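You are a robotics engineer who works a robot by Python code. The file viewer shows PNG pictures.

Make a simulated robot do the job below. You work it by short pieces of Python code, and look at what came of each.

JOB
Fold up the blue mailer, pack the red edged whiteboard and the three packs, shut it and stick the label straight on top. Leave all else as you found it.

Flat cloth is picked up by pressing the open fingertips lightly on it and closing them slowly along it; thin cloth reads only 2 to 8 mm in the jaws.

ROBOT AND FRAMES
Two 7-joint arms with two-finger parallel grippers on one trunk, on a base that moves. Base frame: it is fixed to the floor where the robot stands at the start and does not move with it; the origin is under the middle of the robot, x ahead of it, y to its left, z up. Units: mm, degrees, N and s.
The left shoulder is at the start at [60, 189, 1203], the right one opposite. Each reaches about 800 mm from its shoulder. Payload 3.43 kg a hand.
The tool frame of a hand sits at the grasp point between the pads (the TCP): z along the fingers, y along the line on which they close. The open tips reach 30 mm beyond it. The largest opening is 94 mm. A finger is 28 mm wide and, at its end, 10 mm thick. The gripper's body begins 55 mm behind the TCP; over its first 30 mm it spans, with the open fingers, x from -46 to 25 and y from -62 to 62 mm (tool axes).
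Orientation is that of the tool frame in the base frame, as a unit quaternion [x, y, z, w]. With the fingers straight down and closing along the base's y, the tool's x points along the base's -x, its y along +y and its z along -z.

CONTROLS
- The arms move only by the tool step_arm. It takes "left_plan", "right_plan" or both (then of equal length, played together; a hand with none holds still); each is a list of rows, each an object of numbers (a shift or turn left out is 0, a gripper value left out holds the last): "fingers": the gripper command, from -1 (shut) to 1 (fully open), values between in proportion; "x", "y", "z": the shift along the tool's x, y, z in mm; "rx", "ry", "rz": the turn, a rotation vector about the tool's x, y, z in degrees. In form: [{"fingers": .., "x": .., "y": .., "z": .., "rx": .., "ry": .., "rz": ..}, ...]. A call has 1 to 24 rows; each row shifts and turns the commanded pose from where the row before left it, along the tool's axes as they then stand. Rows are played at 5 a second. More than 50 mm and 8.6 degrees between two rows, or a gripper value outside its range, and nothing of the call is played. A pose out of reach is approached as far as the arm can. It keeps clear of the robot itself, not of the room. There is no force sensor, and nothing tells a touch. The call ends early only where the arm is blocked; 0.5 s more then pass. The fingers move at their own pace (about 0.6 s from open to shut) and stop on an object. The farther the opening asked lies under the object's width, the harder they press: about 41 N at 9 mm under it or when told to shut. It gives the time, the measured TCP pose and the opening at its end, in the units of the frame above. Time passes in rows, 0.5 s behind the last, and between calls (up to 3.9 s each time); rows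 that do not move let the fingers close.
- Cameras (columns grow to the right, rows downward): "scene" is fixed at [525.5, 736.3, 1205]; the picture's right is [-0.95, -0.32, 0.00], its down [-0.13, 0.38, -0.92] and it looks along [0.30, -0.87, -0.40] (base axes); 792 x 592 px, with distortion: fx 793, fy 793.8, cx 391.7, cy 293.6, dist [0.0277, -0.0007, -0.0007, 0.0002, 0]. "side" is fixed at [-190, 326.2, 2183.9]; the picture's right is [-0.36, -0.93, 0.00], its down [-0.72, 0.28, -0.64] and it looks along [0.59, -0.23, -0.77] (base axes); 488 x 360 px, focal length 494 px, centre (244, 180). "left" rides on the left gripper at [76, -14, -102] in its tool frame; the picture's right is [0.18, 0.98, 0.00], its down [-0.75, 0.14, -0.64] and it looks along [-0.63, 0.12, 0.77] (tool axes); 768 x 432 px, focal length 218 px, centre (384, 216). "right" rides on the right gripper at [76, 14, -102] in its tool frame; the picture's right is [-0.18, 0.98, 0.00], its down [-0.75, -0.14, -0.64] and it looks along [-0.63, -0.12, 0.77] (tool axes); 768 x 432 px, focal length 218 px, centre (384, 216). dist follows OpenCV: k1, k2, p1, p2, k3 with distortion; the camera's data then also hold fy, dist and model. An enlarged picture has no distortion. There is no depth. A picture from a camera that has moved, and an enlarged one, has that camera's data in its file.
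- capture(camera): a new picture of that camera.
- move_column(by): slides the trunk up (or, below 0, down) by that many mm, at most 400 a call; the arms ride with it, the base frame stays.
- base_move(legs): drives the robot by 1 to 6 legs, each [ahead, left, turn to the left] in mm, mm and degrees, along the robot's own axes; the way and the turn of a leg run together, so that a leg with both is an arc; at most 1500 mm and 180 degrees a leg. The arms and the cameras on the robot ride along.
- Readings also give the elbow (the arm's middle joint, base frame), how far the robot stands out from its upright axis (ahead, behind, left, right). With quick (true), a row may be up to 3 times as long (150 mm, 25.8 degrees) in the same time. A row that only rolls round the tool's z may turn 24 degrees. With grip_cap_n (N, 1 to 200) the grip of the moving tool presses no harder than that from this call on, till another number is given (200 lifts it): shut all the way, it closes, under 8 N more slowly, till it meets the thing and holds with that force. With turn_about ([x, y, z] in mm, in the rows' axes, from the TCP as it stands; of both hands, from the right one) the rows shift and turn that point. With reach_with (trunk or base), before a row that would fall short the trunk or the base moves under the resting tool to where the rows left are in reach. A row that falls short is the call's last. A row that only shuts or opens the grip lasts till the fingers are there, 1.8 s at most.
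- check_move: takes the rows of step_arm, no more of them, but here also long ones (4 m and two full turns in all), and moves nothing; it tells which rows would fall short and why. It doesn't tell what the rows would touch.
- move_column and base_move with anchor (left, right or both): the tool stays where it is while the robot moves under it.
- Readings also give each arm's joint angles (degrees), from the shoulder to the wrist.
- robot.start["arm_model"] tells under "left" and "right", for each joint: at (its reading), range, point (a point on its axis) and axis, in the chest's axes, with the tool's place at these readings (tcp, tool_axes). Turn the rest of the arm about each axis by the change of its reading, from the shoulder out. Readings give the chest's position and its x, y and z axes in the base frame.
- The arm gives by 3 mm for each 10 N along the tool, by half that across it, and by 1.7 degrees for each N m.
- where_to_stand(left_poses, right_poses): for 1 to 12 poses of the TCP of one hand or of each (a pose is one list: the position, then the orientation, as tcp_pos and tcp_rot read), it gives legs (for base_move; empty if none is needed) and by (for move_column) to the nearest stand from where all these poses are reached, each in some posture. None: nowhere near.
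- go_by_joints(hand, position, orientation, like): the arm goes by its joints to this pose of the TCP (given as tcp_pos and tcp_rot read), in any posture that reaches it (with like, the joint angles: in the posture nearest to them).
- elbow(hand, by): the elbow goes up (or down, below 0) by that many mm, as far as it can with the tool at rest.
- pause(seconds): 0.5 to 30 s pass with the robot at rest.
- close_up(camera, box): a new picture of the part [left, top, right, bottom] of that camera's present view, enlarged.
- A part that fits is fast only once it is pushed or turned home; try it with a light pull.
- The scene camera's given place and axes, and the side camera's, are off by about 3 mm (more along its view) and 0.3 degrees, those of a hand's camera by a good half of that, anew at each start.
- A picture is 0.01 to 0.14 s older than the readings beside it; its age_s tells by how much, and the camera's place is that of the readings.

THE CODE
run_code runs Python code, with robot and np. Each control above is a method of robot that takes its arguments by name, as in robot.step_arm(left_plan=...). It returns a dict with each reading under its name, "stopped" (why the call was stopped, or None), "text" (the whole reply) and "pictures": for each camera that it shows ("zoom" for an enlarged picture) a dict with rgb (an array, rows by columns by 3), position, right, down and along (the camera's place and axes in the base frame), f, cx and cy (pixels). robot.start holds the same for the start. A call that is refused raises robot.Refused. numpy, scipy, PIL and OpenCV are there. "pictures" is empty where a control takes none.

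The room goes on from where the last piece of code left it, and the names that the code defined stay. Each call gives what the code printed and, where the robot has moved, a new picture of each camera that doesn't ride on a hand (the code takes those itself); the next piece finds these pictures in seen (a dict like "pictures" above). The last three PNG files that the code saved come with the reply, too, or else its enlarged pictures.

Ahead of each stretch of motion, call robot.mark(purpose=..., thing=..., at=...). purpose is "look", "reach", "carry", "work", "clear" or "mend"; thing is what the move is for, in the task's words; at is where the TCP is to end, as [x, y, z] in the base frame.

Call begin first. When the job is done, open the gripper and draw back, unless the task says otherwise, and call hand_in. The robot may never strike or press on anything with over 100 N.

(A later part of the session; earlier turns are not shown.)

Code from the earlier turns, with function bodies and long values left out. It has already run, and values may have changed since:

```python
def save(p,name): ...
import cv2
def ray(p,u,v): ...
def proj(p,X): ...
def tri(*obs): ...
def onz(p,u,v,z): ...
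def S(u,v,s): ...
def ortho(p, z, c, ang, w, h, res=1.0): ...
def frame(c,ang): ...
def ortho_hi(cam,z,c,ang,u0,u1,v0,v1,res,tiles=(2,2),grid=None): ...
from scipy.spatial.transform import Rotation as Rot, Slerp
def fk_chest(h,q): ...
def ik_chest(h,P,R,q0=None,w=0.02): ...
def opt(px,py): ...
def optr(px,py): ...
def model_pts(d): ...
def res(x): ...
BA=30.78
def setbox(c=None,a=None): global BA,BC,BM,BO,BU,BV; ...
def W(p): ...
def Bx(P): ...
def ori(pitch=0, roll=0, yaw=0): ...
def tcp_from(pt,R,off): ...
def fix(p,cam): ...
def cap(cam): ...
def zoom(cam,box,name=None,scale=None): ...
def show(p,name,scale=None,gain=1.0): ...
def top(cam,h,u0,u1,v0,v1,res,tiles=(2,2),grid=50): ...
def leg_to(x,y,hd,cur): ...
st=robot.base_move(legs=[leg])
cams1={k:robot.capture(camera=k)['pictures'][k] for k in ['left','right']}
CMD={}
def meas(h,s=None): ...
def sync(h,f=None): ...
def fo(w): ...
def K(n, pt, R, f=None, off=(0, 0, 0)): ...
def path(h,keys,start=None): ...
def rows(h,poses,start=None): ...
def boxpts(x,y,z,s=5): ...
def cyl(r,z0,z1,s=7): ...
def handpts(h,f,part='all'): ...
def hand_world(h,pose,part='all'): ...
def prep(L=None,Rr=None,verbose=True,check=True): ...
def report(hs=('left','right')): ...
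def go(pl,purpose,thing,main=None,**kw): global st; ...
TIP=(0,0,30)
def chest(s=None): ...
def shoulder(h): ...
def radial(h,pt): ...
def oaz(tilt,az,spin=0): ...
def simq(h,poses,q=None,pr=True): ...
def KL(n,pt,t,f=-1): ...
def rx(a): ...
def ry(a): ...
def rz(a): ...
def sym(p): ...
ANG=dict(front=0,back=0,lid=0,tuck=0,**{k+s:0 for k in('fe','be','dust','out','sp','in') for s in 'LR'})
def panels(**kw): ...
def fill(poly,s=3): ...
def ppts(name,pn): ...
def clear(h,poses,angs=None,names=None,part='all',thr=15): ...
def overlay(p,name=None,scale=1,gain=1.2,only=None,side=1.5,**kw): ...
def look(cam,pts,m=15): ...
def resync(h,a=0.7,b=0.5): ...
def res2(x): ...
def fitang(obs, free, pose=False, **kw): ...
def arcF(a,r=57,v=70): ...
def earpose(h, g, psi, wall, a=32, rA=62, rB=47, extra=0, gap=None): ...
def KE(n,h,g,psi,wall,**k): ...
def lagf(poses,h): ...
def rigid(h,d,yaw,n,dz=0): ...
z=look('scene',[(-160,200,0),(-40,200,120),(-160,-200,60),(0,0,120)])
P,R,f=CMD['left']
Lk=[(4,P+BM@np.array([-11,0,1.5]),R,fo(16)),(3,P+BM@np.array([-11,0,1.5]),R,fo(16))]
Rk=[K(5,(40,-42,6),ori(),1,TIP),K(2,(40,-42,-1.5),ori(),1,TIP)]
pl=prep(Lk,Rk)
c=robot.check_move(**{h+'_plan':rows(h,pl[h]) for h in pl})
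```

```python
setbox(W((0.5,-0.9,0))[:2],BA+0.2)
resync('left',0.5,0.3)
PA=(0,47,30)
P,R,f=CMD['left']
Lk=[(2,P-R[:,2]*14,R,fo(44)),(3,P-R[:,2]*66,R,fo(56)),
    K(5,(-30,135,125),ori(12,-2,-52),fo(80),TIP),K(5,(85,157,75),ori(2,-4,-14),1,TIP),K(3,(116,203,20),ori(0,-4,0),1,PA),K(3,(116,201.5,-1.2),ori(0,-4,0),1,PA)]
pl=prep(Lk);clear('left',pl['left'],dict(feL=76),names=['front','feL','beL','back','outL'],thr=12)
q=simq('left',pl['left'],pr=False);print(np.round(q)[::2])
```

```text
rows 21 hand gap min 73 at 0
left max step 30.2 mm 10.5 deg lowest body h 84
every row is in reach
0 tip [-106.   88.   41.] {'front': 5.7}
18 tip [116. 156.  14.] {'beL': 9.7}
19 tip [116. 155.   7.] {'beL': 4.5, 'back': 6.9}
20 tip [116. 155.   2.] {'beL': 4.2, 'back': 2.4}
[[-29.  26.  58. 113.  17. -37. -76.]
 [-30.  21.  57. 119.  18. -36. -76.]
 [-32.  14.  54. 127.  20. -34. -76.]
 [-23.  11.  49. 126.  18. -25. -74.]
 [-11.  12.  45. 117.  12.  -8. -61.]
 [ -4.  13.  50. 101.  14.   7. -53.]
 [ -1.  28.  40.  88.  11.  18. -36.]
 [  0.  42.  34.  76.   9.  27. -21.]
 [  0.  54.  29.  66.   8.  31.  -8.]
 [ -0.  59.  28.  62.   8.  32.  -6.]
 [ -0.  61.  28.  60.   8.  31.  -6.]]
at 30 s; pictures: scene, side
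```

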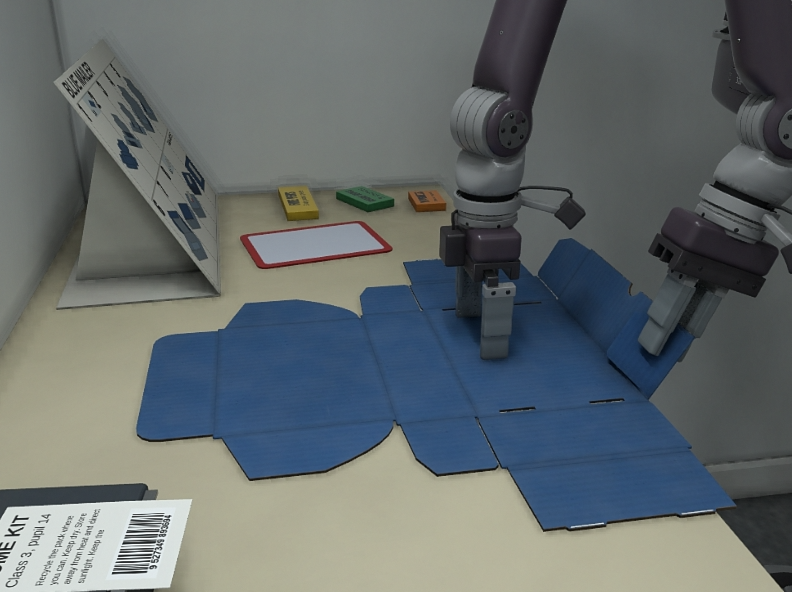

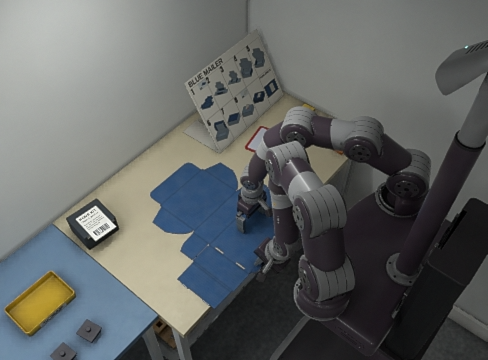

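```python
Lk=[(2,P-R[:,2]*14,R,fo(44)),(3,P-R[:,2]*66,R,fo(56)),
    K(6,(-30,138,125),oaz(11,-7,-47),fo(80),TIP),K(6,(85,157,72),ori(2,-3,-12),1,TIP),K(5,(116,202.5,6),ori(0,-4,0),1,PA)]
pl=prep(Lk);clear('left',pl['left'],dict(feL=76),names=['front','feL','beL','back','outL'],thr=8)
def ok(pl):
    for h in pl:
        r=rows(h,pl[h])
        if max(np.linalg.norm([q['x'],q['y'],q['z']]) for q in r)>50 or max(np.linalg.norm([q['rx'],q['ry'],q['rz']]) for q in r)>8.6: print('too fast');return False
    n=len(list(pl.values())[0])
    if n>24:
        idx=np.unique(np.round(np.linspace(0,n-1,24)).astype(int));sub={h:[pl[h][i] for i in idx] for h in pl}
    else: sub=pl
    t_=robot.check_move(**{h+'_plan':rows(h,sub[h]) for h in sub})['text']
    if 'every row' not in t_: print(t_)
    return 'every row' in t_
if ok(pl):
    go(pl,'reach','blue mailer (left back ear)')
    show(top('left',3,60,180,90,240,0.15,(1,1),grid=10),'z1.png')
    z=look('scene',[(-160,200,0),(-40,200,120),(-160,0,60),(0,0,120)]);overlay(z,'z3.png',1.5,only=['front','base','feL','feR'],feL=76)
    z2=look('scene',[(90,210,0),(145,210,0),(116,190,25)],8);overlay(z2,'z2.png',1,only=['beL'])
```

```text
rows 22 hand gap min 73 at 0
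left max step 25.5 mm 8.4 deg lowest body h 91
every row is in reach
0 tip [-106.   88.   41.] {'front': 5.7}
21 tip [116. 156.   9.] {'beL': 6.2}
left box [114.9 155.1  38. ] meas-cmd [-1.1 -2.6 -1.2] [ 0.3 -0.1 -0. ] grip 93.9 q [-0. 65. 13. 73.  8. 28. -6.]
right box [ 37.6 -40.6  33.1] meas-cmd [-1.7  0.6  4.6] [0. 0. 0.] grip 94.2 q [-22.  58.  22.  80.  -0.  20.  22.]
at 36 s; pictures: scene, side, z1.png, z3.png, z2.png
```

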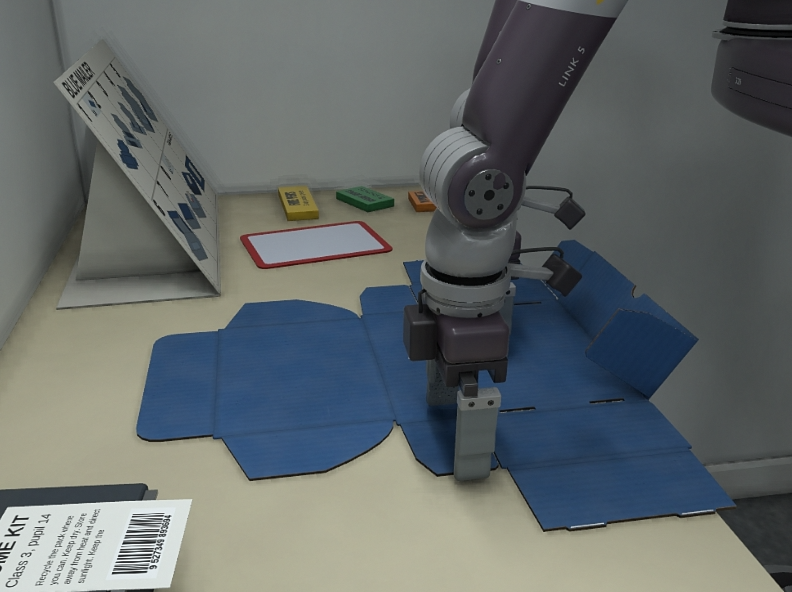

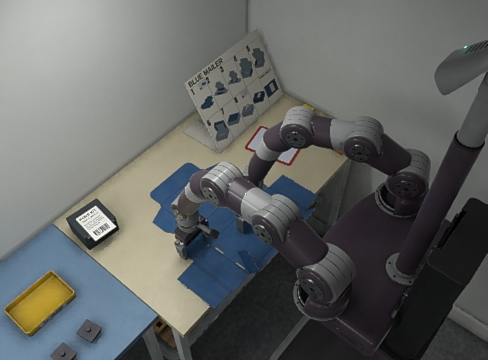

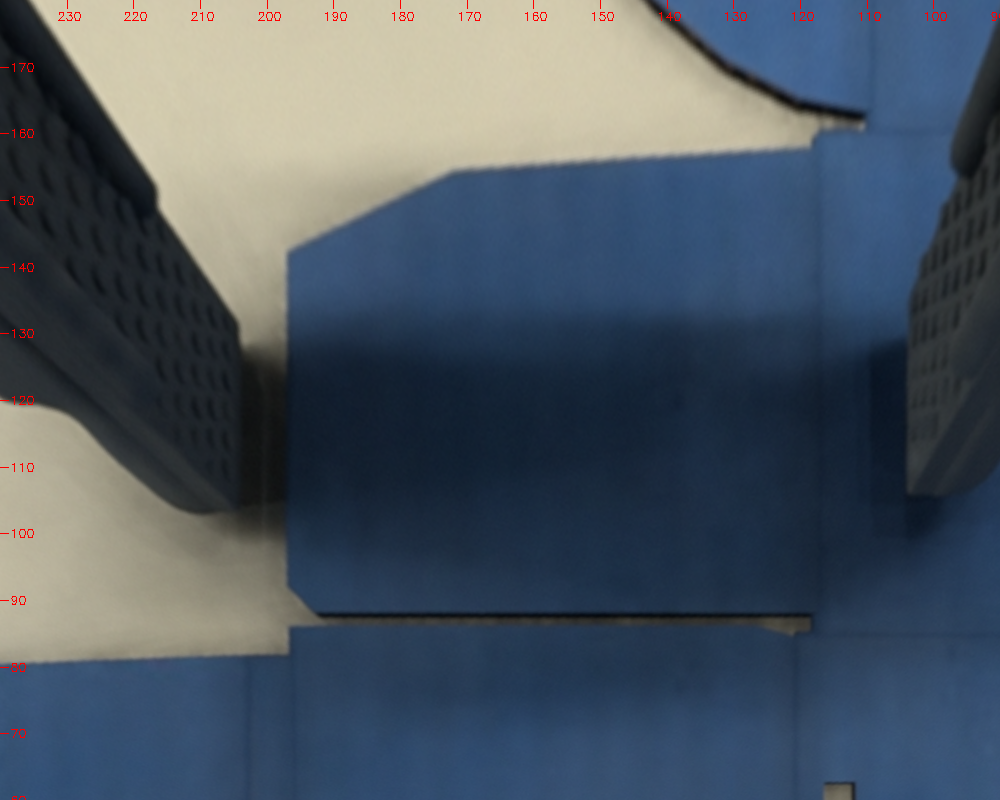

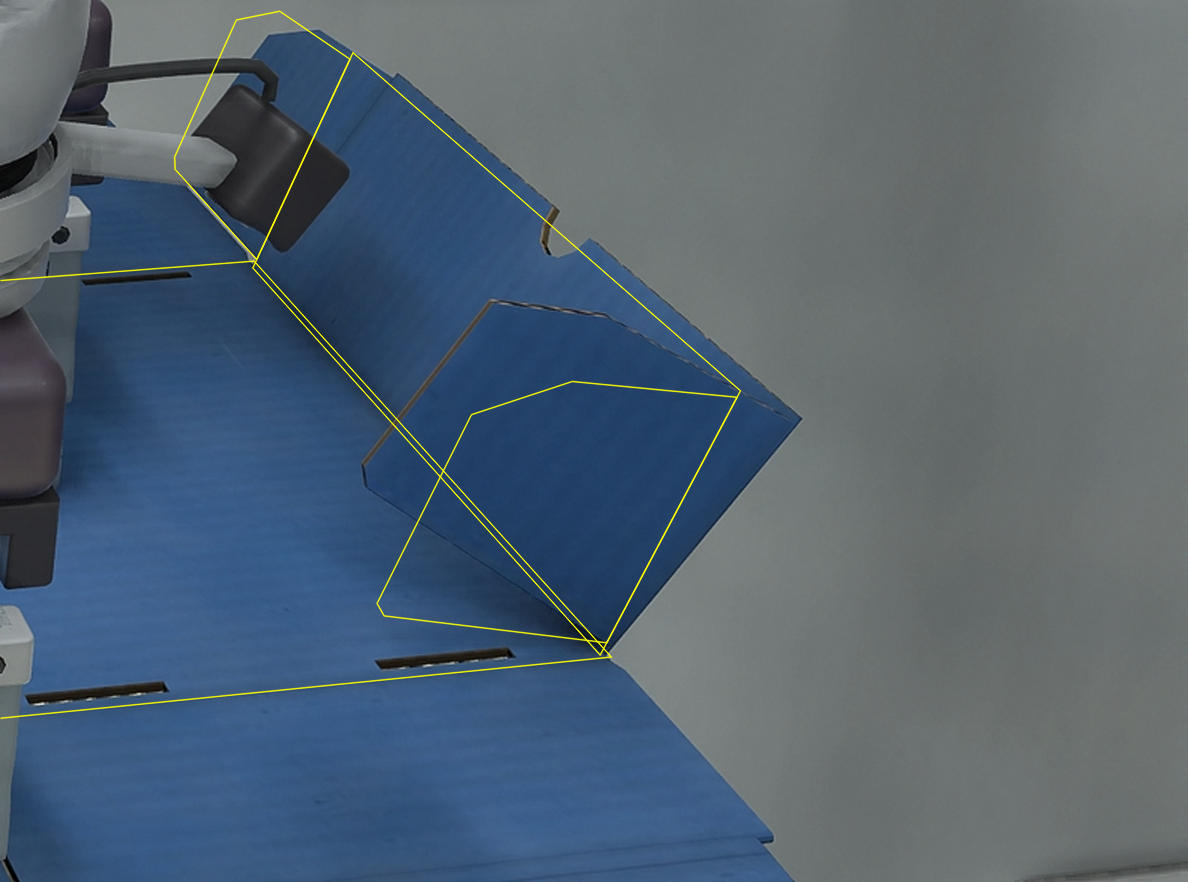

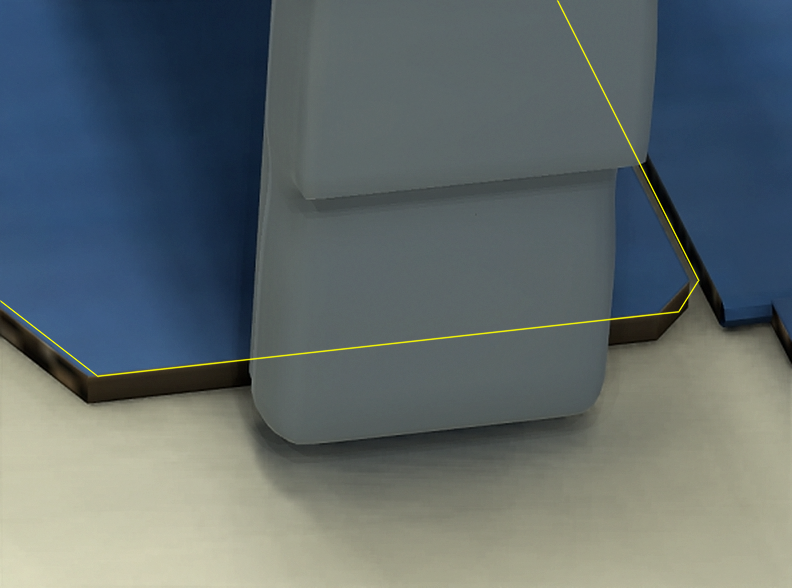

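```python
x_=fitang([(z,S(796,417,1.5),'front',(74.7,117.2,1.5)),(z,S(398,74,1.5),'front',(74.7,-117.2,1.5)),(z,S(496,301,1.5),'feL',(56.7,79,-1.5)),(z,S(365,465,1.5),'feL',(6,79,-1.5)),(z,S(319,31,1.5),'feR',(69,54,1.5))],['front','feL','feR'],front=55,feL=115)
ANG['front']=x_[0];ANG['feL']=x_[1]
P,R=meas('left');print(Bx(P+R@np.array(PA)),Bx(P+R@np.array([0,-47,30])),Bx(cap('left')['position']), st['time_s'])
```

```text
{'front': np.float64(55.5), 'feL': np.float64(104.4), 'feR': np.float64(0.7)} res mm [ 0.7 -0.4  0.8 -0.1 -0.2 -0.1 -0.4  0.5  0.5 -0.7]
[114.93092318 200.11577919   5.02975783] [114.889296   106.31169419  11.0953908 ] [ 41.35494209 150.43065029 139.84608622] 35.7
at 36 s; pictures: none, as the robot has not moved
```

```python
resync('left',1.0,0.5)
Rp=ori(0,-4,0)
def pry(th,r,hv=115.2,u=116): 
    a=np.radians(th);return (u,hv+r*np.cos(a)+2.7*np.sin(a),3+r*np.sin(a)-2.7*np.cos(a))
Lk=[K(2,(116,198.5,-1.0),Rp,1,PA),K(3,(116,192.3,-1.0),Rp,1,PA),K(1,(116,192.1,0),Rp,1,PA)]
for th,r in ((3,77),(8,76.8),(15,76.6),(24,76.3),(34,76),(44,75.7),(52,75.5),(55,75.4)): Lk.append(K(1,pry(th,r),Rp,1,PA))
pl=prep(Lk)
if ok(pl):
    go(pl,'work','blue mailer (left back ear)')
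    show(cap('left'),'z1.png')
    z2=look('scene',[(60,210,0),(170,210,0),(116,150,100)],8);overlay(z2,'z2.png',1,only=['beL'],beL=55)
```

```text
rows 14 hand gap min 57 at 13
left max step 13.3 mm 0.1 deg lowest body h 84
every row is in reach
left box [116.5 121.1  97.5] meas-cmd [0.5 5.3 1.1] [-0.1  0.  -0. ] grip 93.9 q [-5. 57. 13. 78.  8. 32. -1.]
right box [ 37.6 -40.6  33.1] meas-cmd [-1.7  0.6  4.6] [ 0.   0.  -0.1] grip 94.2 q [-23.  58.  22.  80.  -0.  20.  22.]
at 39 s; pictures: scene, side, z1.png, z2.png
```

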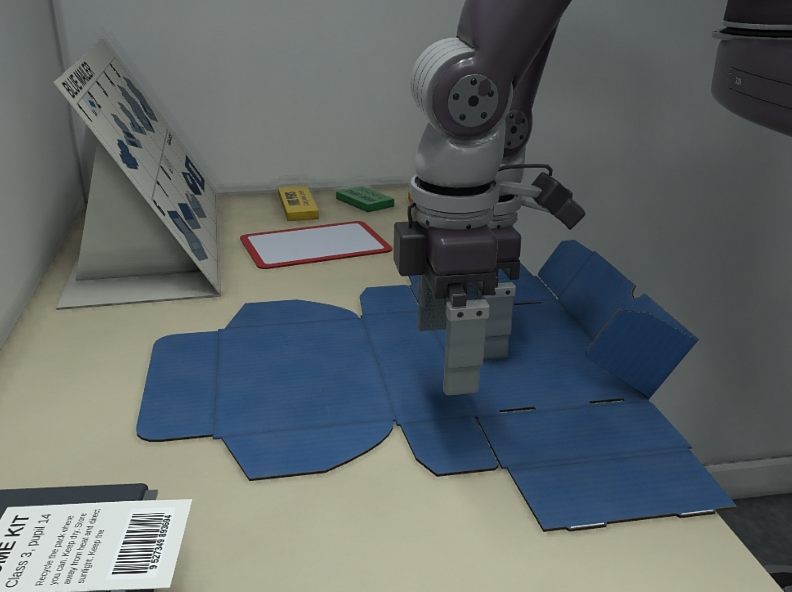

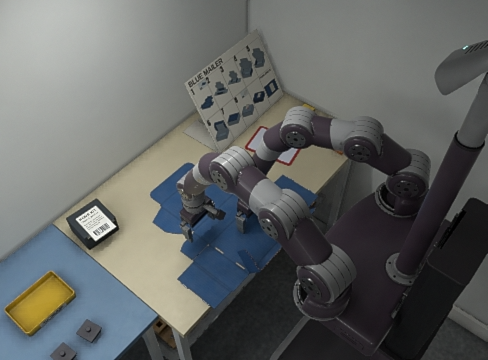

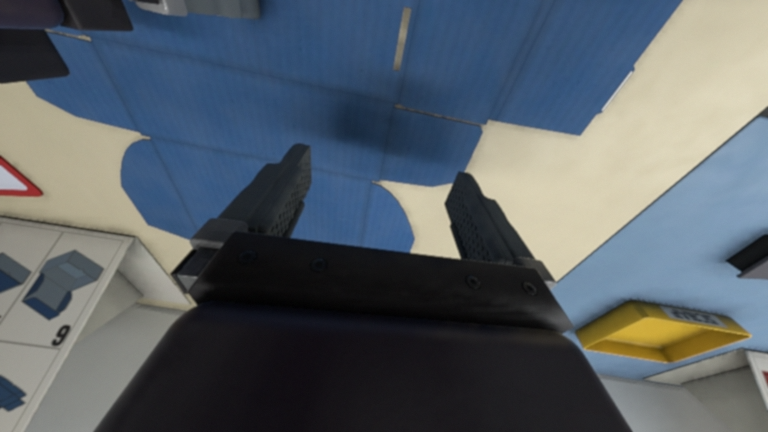

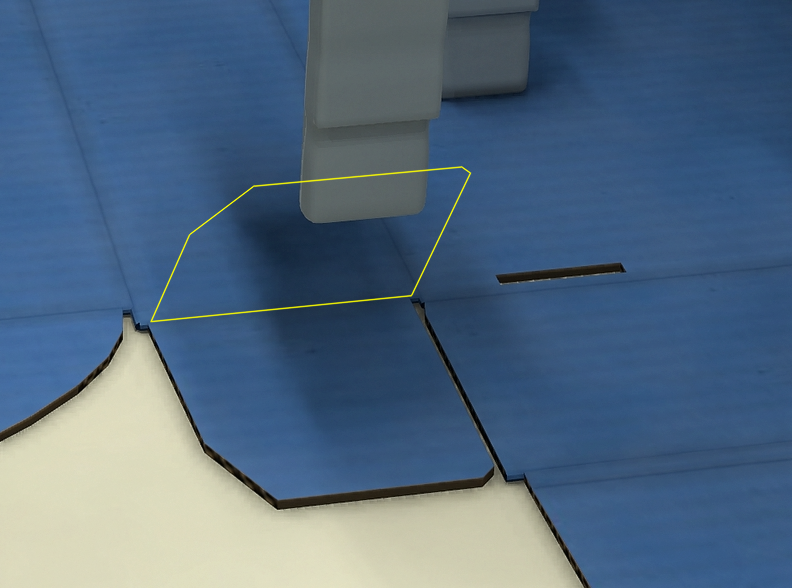

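```python
def campose(h):
    p=robot.capture(camera=h)['pictures'][h];M=np.array([p['right'],p['down'],p['along']]).T
    return np.array(p['position']),M
CT={}
for h in('left','right'):
    p=cams1[h];M=np.array([p['right'],p['down'],p['along']]).T
    P1_=np.array({'left':[601.8,126.3,999.1],'right':[632.9,-223.4,973.6]}[h]);R1_=Rot.from_quat({'left':[-0.245,0.969,0,-0.002],'right':[-0.246,0.969,0,-0.001]}[h]).as_matrix()
    CT[h]=(R1_.T@(p['position']-P1_),R1_.T@M);print(h,CT[h][0].round(2))
def now(h):
    c,M=campose(h);R=M@CT[h][1].T;return c-R@CT[h][0],R
for h in('left','right'): print(h,Bx(now(h)[0]).round(1),Bx(meas(h)[0]).round(1),Bx(CMD[h][0]).round(1))
print(st['text'])
P,R=now('left')
im=np.asarray(z2['rgb']).copy()
for off in((-14,57,30),(14,57,30),(-14,47,30),(14,47,30)):
    q=proj(z2,P+R@np.array(off));cv2.circle(im,tuple(int(a) for a in q),3,(255,0,0),-1)
show(im,'z2.png',gain=1.3)
show(top('left',3,60,180,90,240,0.15,(1,1),grid=10),'z1.png')
```

```text
left [  77.73  -13.25 -102.21]
right [  76.28   14.37 -101.15]
left [117.8 121.5  97.1] [116.5 121.1  97.5] [116.  115.9  96.4]
right [ 38.  -40.3  35.3] [ 37.6 -40.6  33.1] [ 39.4 -41.2  28.5]
time_s: 38.8
left_tcp_pos: [682.2, 132.0, 897.3]
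left_tcp_rot: [-0.251, 0.967, -0.035, 0.009]
left_grip_width: 93.9
left_joint angles: [-4.7, 57.0, 12.6, 77.8, 7.8, 32.3, -1.3]
left_elbow: [516.3, 74.6, 1312.1]
right_tcp_pos: [692.0, -47.7, 832.9]
right_tcp_rot: [-0.249, 0.969, 0.0, 0.0]
right_grip_width: 94.2
right_joint angles: [-22.6, 57.7, 22.4, 79.8, -0.1, 20.0, 22.2]
right_elbow: [612.9, -147.1, 1278.0]
left joints allow a turn about the tool's z of: [170.0, -170.0]
trunk travel left (down, up): [-775.0, 215.0]
robot x, y, heading: [282.9, -240.5, 28.3]
stands out: [574.0, 265.0, 259.0, 274.0]
chest position: [282.3, -238.2, 1202.7]
chest axes: [[0.8799, 0.4751, -0.0008], [-0.4751, 0.8799, 0.0], [0.0007, 0.0004, 1.0]]
at 39 s; pictures: z2.png, z1.png
```

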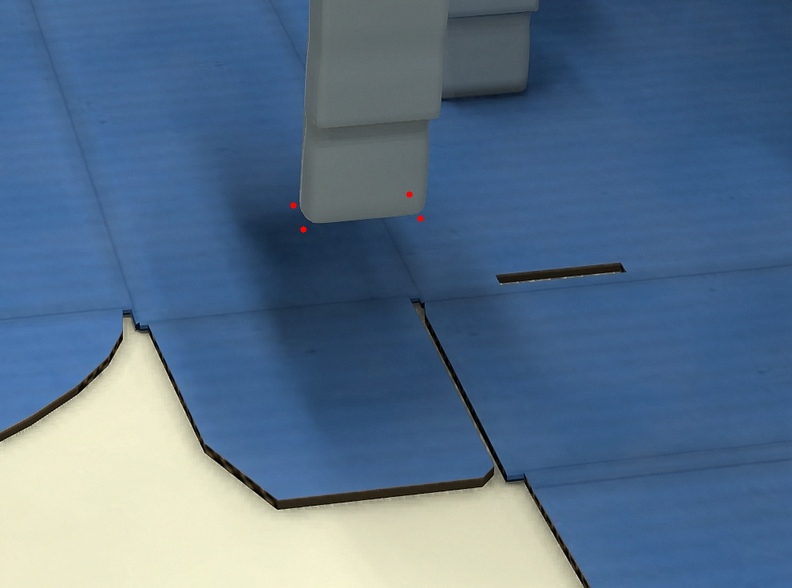

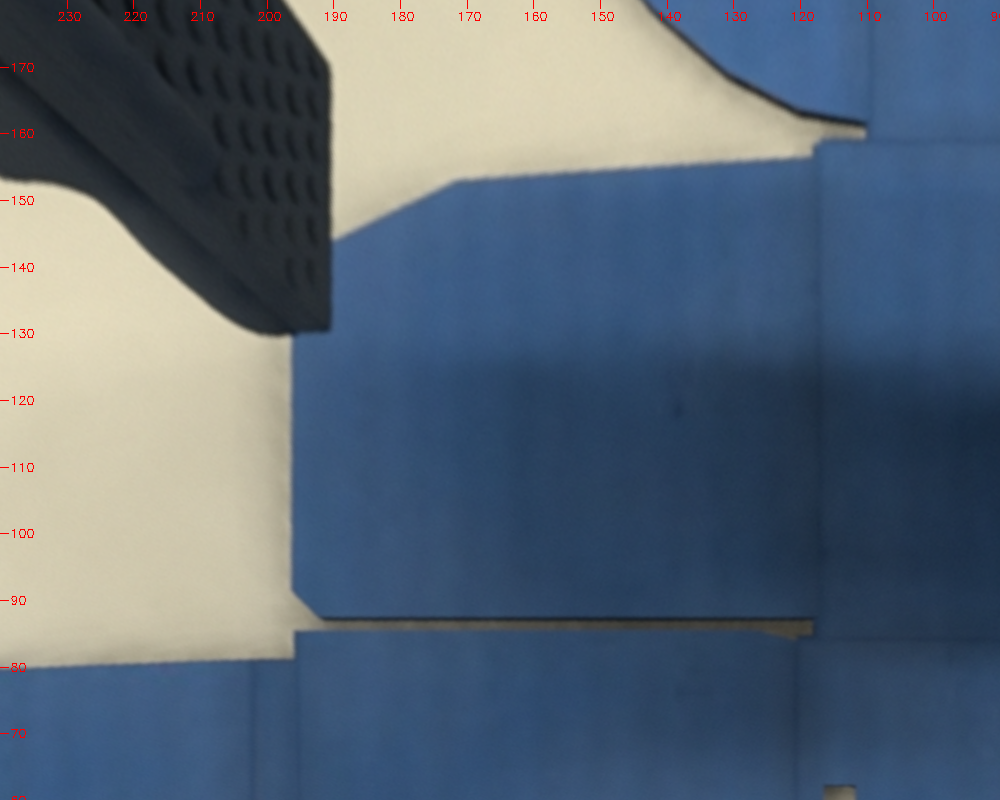

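```python
P,R,f=CMD['left'];CMD['left']=(P+BM@np.array([0.5,2.5,0.4]),R,f)
Lk=[K(4,(116,200,25),Rp,1,PA),K(2,(116,203.5,3),Rp,1,PA),K(1,(116,201,-0.8),Rp,1,PA),K(3,(116,191,-0.8),Rp,1,PA)]
pl=prep(Lk)
if ok(pl):
    go(pl,'mend','blue mailer (left back ear)')
    P,R=meas('left');print(Bx(P+R@np.array(PA)));P,R=now('left');print(Bx(P+R@np.array(PA)))
    show(top('left',3,60,180,90,240,0.15,(1,1),grid=10),'z1.png')
    z2=look('scene',[(90,210,0),(145,210,0),(116,190,25)],8);overlay(z2,'z2.png',1,only=['beL'])
```

```text
rows 10 hand gap min 64 at 0
left max step 15.7 mm 0.0 deg lowest body h 84
every row is in reach
left box [115.8 150.5  33.1] meas-cmd [-0.2  4.3  0.7] [ 0.8 -0.1 -0. ] grip 93.9 q [-2. 66. 14. 72.  7. 28. -4.]
right box [ 37.7 -40.4  33.1] meas-cmd [-1.6  0.8  4.6] [-0.  -0.1 -0.1] grip 94.2 q [-22.  58.  22.  80.  -0.  20.  22.]
[115.91207035 195.73425625   0.50416739]
[116.90135889 195.729033     0.80597909]
at 41 s; pictures: scene, side, z1.png, z2.png
```

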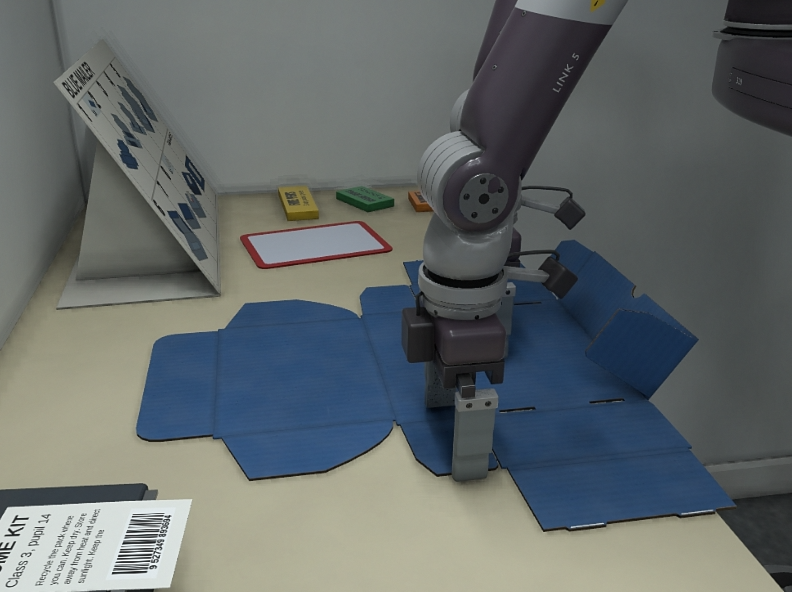

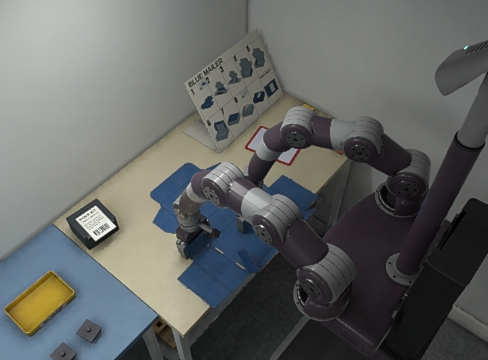

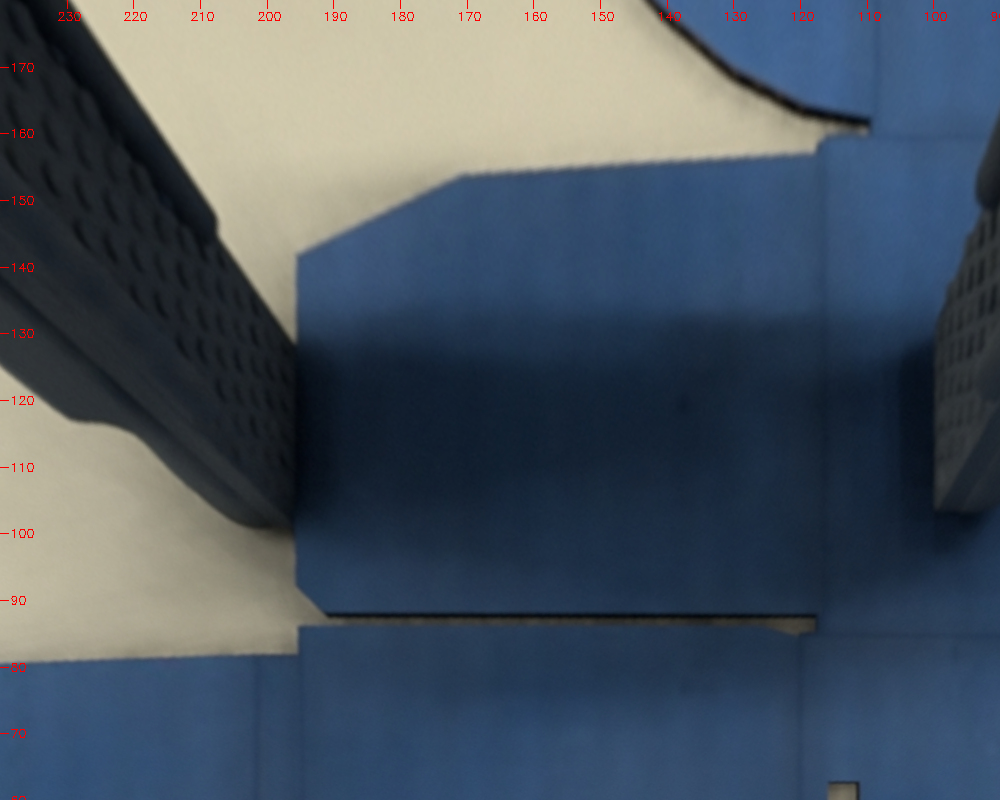

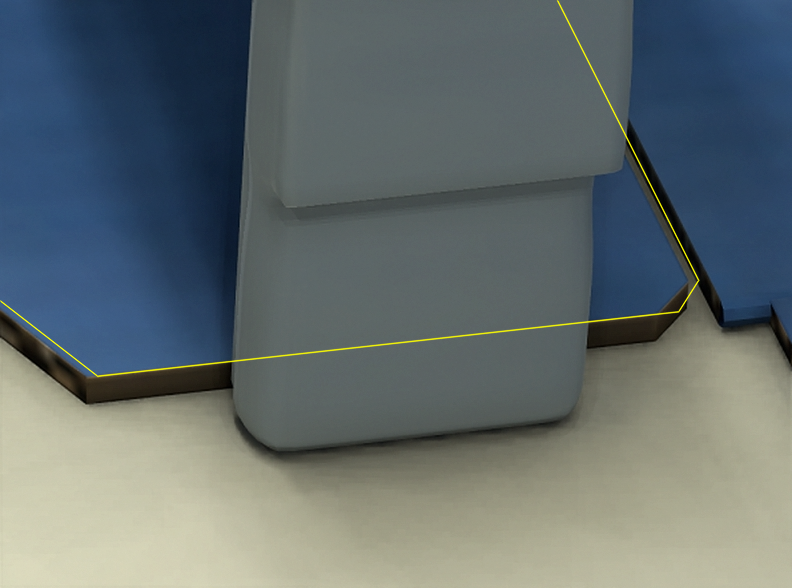

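```python
Lk=[K(1,(116,190.6,0.3),Rp,1,PA)]
for th,r in ((2.5,76.4),(7,76.2),(14,76),(23,75.7),(33,75.4),(43,75.2),(51,75.0),(55,74.9)): Lk.append(K(1,pry(th,r,114.1),Rp,1,PA))
pl=prep(Lk)
if ok(pl):
    go(pl,'work','blue mailer (left back ear)')
    show(cap('left'),'z1.png')
    z2=look('scene',[(60,210,0),(170,210,0),(116,150,100)],8);overlay(z2,'z2.png',1,only=['beL'],beL=55)
```

```text
rows 9 hand gap min 56 at 8
left max step 13.2 mm 0.0 deg lowest body h 85
every row is in reach
left box [115.5 115.1  96. ] meas-cmd [-0.5  0.6 -0. ] [-0.1  0.  -0.1] grip 93.9 q [-5. 57. 13. 77.  8. 32. -1.]
right box [ 37.4 -41.2  32.6] meas-cmd [-1.9  0.1  4.1] [-0.  -0.1 -0.1] grip 94.2 q [-23.  58.  22.  80.  -0.  20.  22.]
at 43 s; pictures: scene, side, z1.png, z2.png
```

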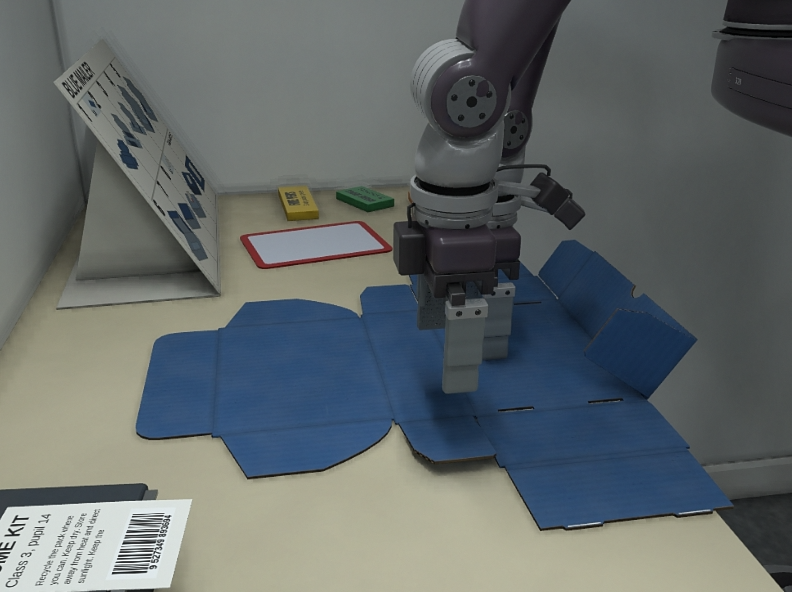

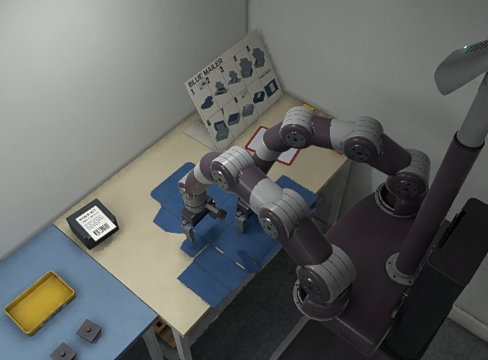

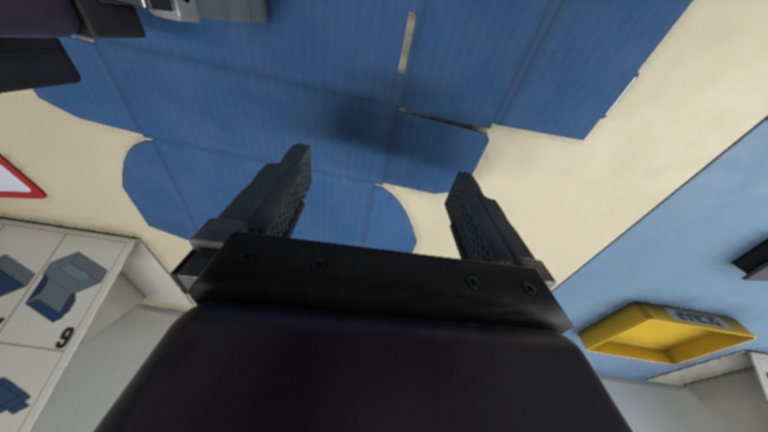

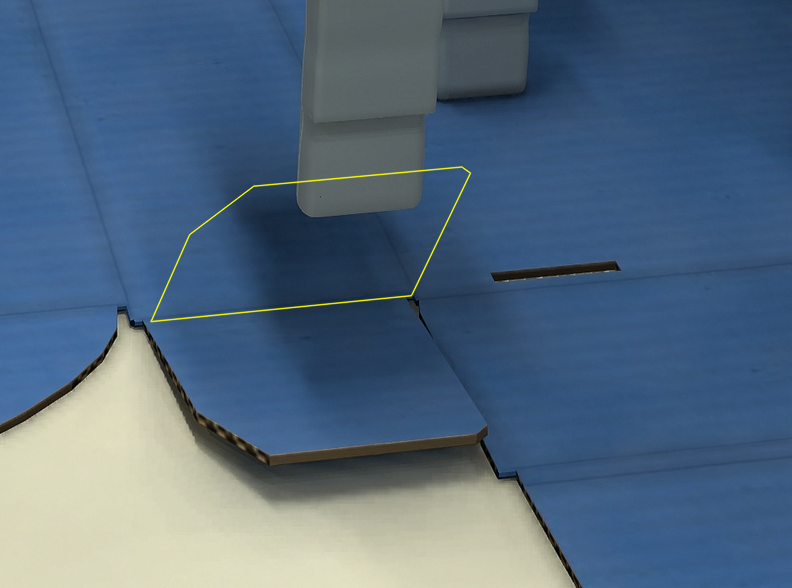

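```python
x_=fitang([(z2,(270,455),'beL',(56.7,79,1.5)),(z2,(483,434),'beL',(6,79,1.5)),(z2,(198,412),'beL',(69,54,1.5)),(z2,(499,474),'outL',(85,76,1.5)),(z2,(132,321),'back',(74.7,117.2,1.5)),(z2,(414,300),'base',(83.7,120,1.5))],['beL'],pose=True,beL=10)
show(top('scene',3,-120,180,-300,300,0.5,(2,3)),'z1.png',gain=1.4)
```

```text
{'beL': np.float64(8.3), 'du': np.float64(3.2), 'dv': np.float64(-1.2), 'dyaw': np.float64(0.3)} res mm [ 0.2  0.2 -0.4 -0.4 -0.3  0.3 -0.  -0.4  0.1  0.4  0.5 -0.1]
at 43 s; pictures: z1.png
```

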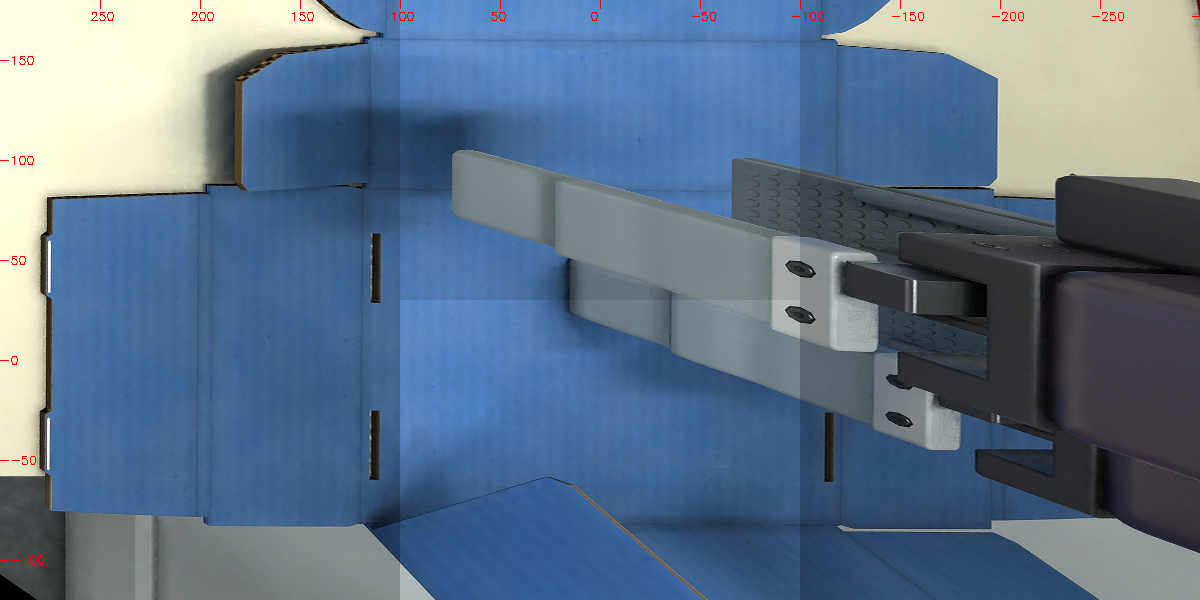

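```python
setbox(W((0.7,-0.7,0))[:2],BA-0.3)
def padoff(w,g=1): return (0,g*w/2,30)
def sweep(th,tilt,s,w,g=1,pre=3,u=117):
    a=np.radians(th);tt=np.radians(tilt)
    if s is not None:
        E=np.array([117.2+(79-pre)*np.cos(a)+3*np.sin(a),3+(79-pre)*np.sin(a)-3*np.cos(a)+(pre*np.sin(a) if th<12 else 0)]);p=E+s*np.array([-np.sin(tt),-np.cos(tt)])
    else: p=np.array([117.2+55*np.cos(a)+3*np.sin(a),3+55*np.sin(a)-3*np.cos(a)])
    return (u,g*p[0],p[1]),ori(0,-g*tilt,0),fo(w),padoff(w,g)
seq=[(8.3,30,6.8,70),(13,30,7,70),(22,30,7.5,70),(34,30,11,68),(47,30,16,64),(60,30,21,60),(76,30,None,54),(93,29,None,48),(110,28,None,44),(126,26,None,42),(139,24,None,40),(149,22,None,40),(155,21,None,40),(157,20,None,40)]
Lk1=[K(5,(117,200,30),ori(0,-24,0),fo(76),padoff(76)),K(3,(117,197,6),ori(0,-30,0),fo(70),padoff(70))]
Lk2=[K(2 if i==0 else 1,*sweep(*a)) for i,a in enumerate(seq)]
pl=prep(Lk1+Lk2)
clear('left',pl['left'],[dict(beL=8.3)]*9+[dict(beL=a[0]) for a in seq],thr=8)
q=simq('left',pl['left'],pr=False);print(np.round(q)[::3])
```

```text
rows 23 hand gap min 37 at 22
left max step 16.9 mm 4.8 deg lowest body h 74
every row is in reach
5 tip [117. 166.  37.] {'beL': 7.3}
6 tip [117. 167.  28.] {'beL': 2.0}
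7 tip [117. 167.  24.] {'beL': 3.5}
8 tip [117. 163.  23.] {'beL': 0.7}
9 tip [117. 159.  23.] {'beL': -0.5}
10 tip [117. 158.  29.] {'beL': -0.2}
11 tip [117. 155.  40.] {'beL': 0.1}
12 tip [117. 147.  50.] {'beL': -0.1}
13 tip [117. 136.  59.] {'beL': 0.7}
14 tip [117. 121.  64.] {'beL': 0.8}
15 tip [117. 110.  69.] {'beL': 1.2}
16 tip [117.  96.  70.] {'beL': 1.6}
17 tip [117.  82.  66.] {'beL': 2.1}
18 tip [117.  68.  58.] {'beL': 2.5}
19 tip [117.  59.  49.] {'beL': 2.8}
20 tip [117.  53.  41.] {'beL': 3.0}
21 tip [117.  50.  36.] {'beL': 3.1}
22 tip [117.  49.  34.] {'beL': 3.1}
[[ -3.  57.  14.  77.  13.  32.  -7.]
 [  8.  61.  16.  71.  33.  40. -35.]
 [ 13.  68.  15.  65.  41.  46. -45.]
 [ 12.  69.  15.  64.  42.  47. -46.]
 [ 11.  64.  16.  68.  43.  46. -44.]
 [  6.  60.  17.  71.  45.  45. -42.]
 [ -1.  60.  17.  72.  44.  39. -35.]
 [ -5.  64.  15.  71.  39.  35. -27.]]
at 43 s; pictures: scene, side
```

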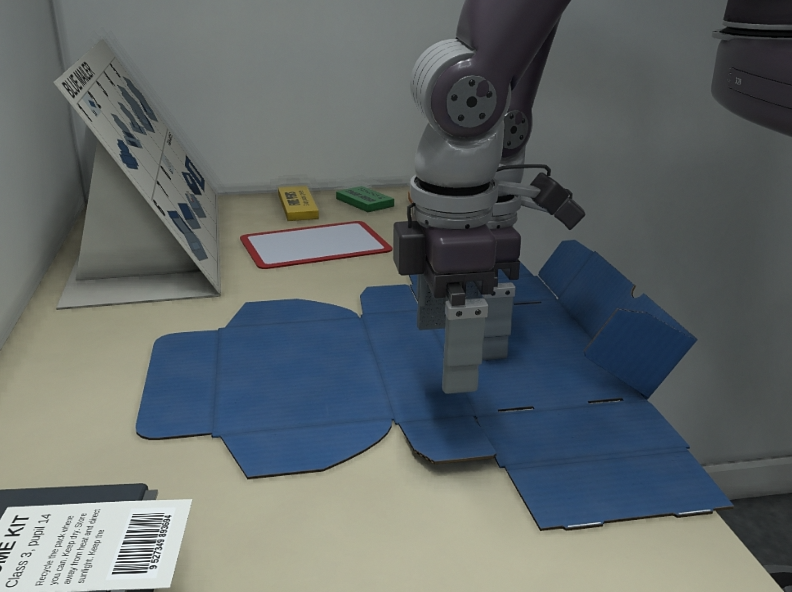

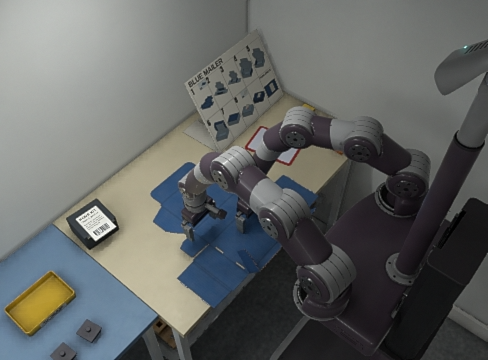

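```python
Lk1=[K(5,(117,204,30),ori(0,-24,0),fo(76),padoff(76)),K(3,(117,202,6),ori(0,-30,0),fo(70),padoff(70)),K(2,(117,193,5.5),ori(0,-30,0),fo(70),padoff(70))]
pl=prep(Lk1)
if ok(pl):
    go(pl,'reach','blue mailer (left back ear)')
    P,R=meas('left');print(Bx(P+R@np.array(padoff(70))))
    z1=look('left',[(90,215,0),(145,215,0),(116,170,35),(90,170,0)],8);show(z1,'z1.png')
    z2=look('scene',[(90,210,0),(145,210,0),(116,190,25)],8);overlay(z2,'z2.png',1,only=['beL'],beL=8.3)
```

```text
rows 10 hand gap min 64 at 0
left max step 17.9 mm 4.8 deg lowest body h 74
every row is in reach
left box [115.1 178.3  48.8] meas-cmd [-1.9  0.6 -0.2] [0.2 0.  0.1] grip 70.3 q [ 13.  69.  16.  65.  42.  46. -46.]
right box [ 37.  -40.2  32.6] meas-cmd [-1.9  0.1  4.1] [-0.  -0.1 -0.1] grip 94.1 q [-22.  58.  22.  80.  -0.  20.  22.]
[115.0725118  193.77563163   5.37533836]
at 46 s; pictures: scene, side, z1.png, z2.png
```

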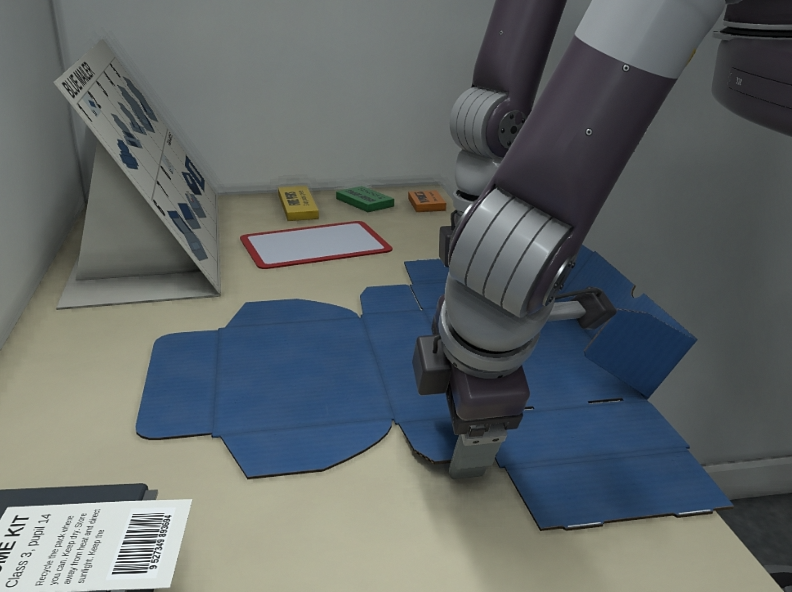

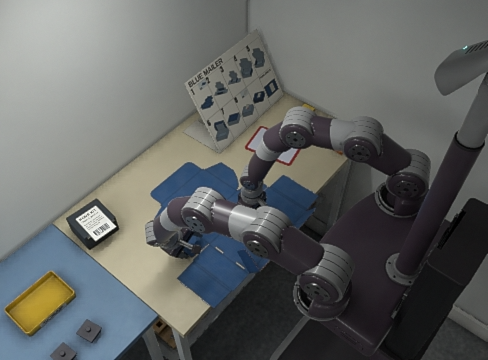

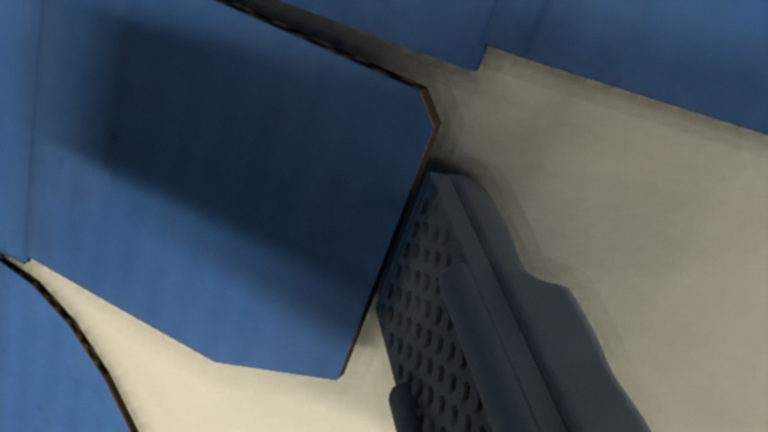

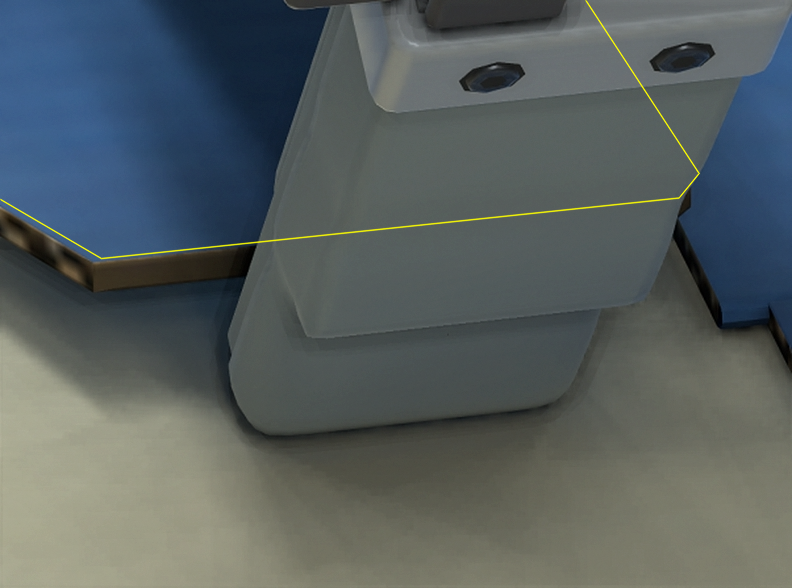

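```python
def sweep(th,tilt,s,w,g=1,pre=3,u=117,r=59):
    a=np.radians(th);tt=np.radians(tilt)
    if s is not None:
        E=np.array([117.2+(79-pre)*np.cos(a)+3*np.sin(a),3+(79-pre)*np.sin(a)-3*np.cos(a)+(pre*np.sin(a) if th<12 else 0)]);p=E+s*np.array([-np.sin(tt),-np.cos(tt)])
    else: p=np.array([117.2+r*np.cos(a)+3*np.sin(a),3+r*np.sin(a)-3*np.cos(a)])
    return (u,g*p[0],p[1]),ori(0,-g*tilt,0),fo(w),padoff(w,g)
seq=[(8.3,30,6.8,70),(13,30,7,70),(22,30,8,70),(34,30,11,70),(47,30,14,70),(60,30,17,68),(76,30,None,60),(93,29,None,52),(110,28,None,46),(126,26,None,42),(139,24,None,40),(149,22,None,40),(155,21,None,40),(157,20,None,40)]
Lk2=[K(2 if i==0 else 1,*sweep(*a)) for i,a in enumerate(seq)]+[K(4,*sweep(*seq[-1]))]
pl=prep(lagf(path('left',Lk2),'left'))
if ok(pl):
    go(pl,'work','blue mailer (left back ear)')
    show(cap('left'),'z1.png')
    z2=look('scene',[(60,210,0),(170,210,0),(116,30,100)],8);overlay(z2,'z2.png',1,only=['beL'],beL=157)
```

```text
rows 20 hand gap min 35 at 14
left max step 16.5 mm 2.0 deg lowest body h 74
every row is in reach
left box [115.5  57.   63.5] meas-cmd [-1.5  1.4 -0.3] [-0.1  0.1  0.1] grip 39.8 q [ -6.  63.  16.  71.  38.  34. -26.]
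right box [ 37.  -40.2  32.6] meas-cmd [-1.9  0.1  4.1] [-0.  -0.1 -0.1] grip 94.2 q [-23.  58.  22.  80.  -0.  20.  22.]
at 50 s; pictures: scene, side, z1.png, z2.png
```

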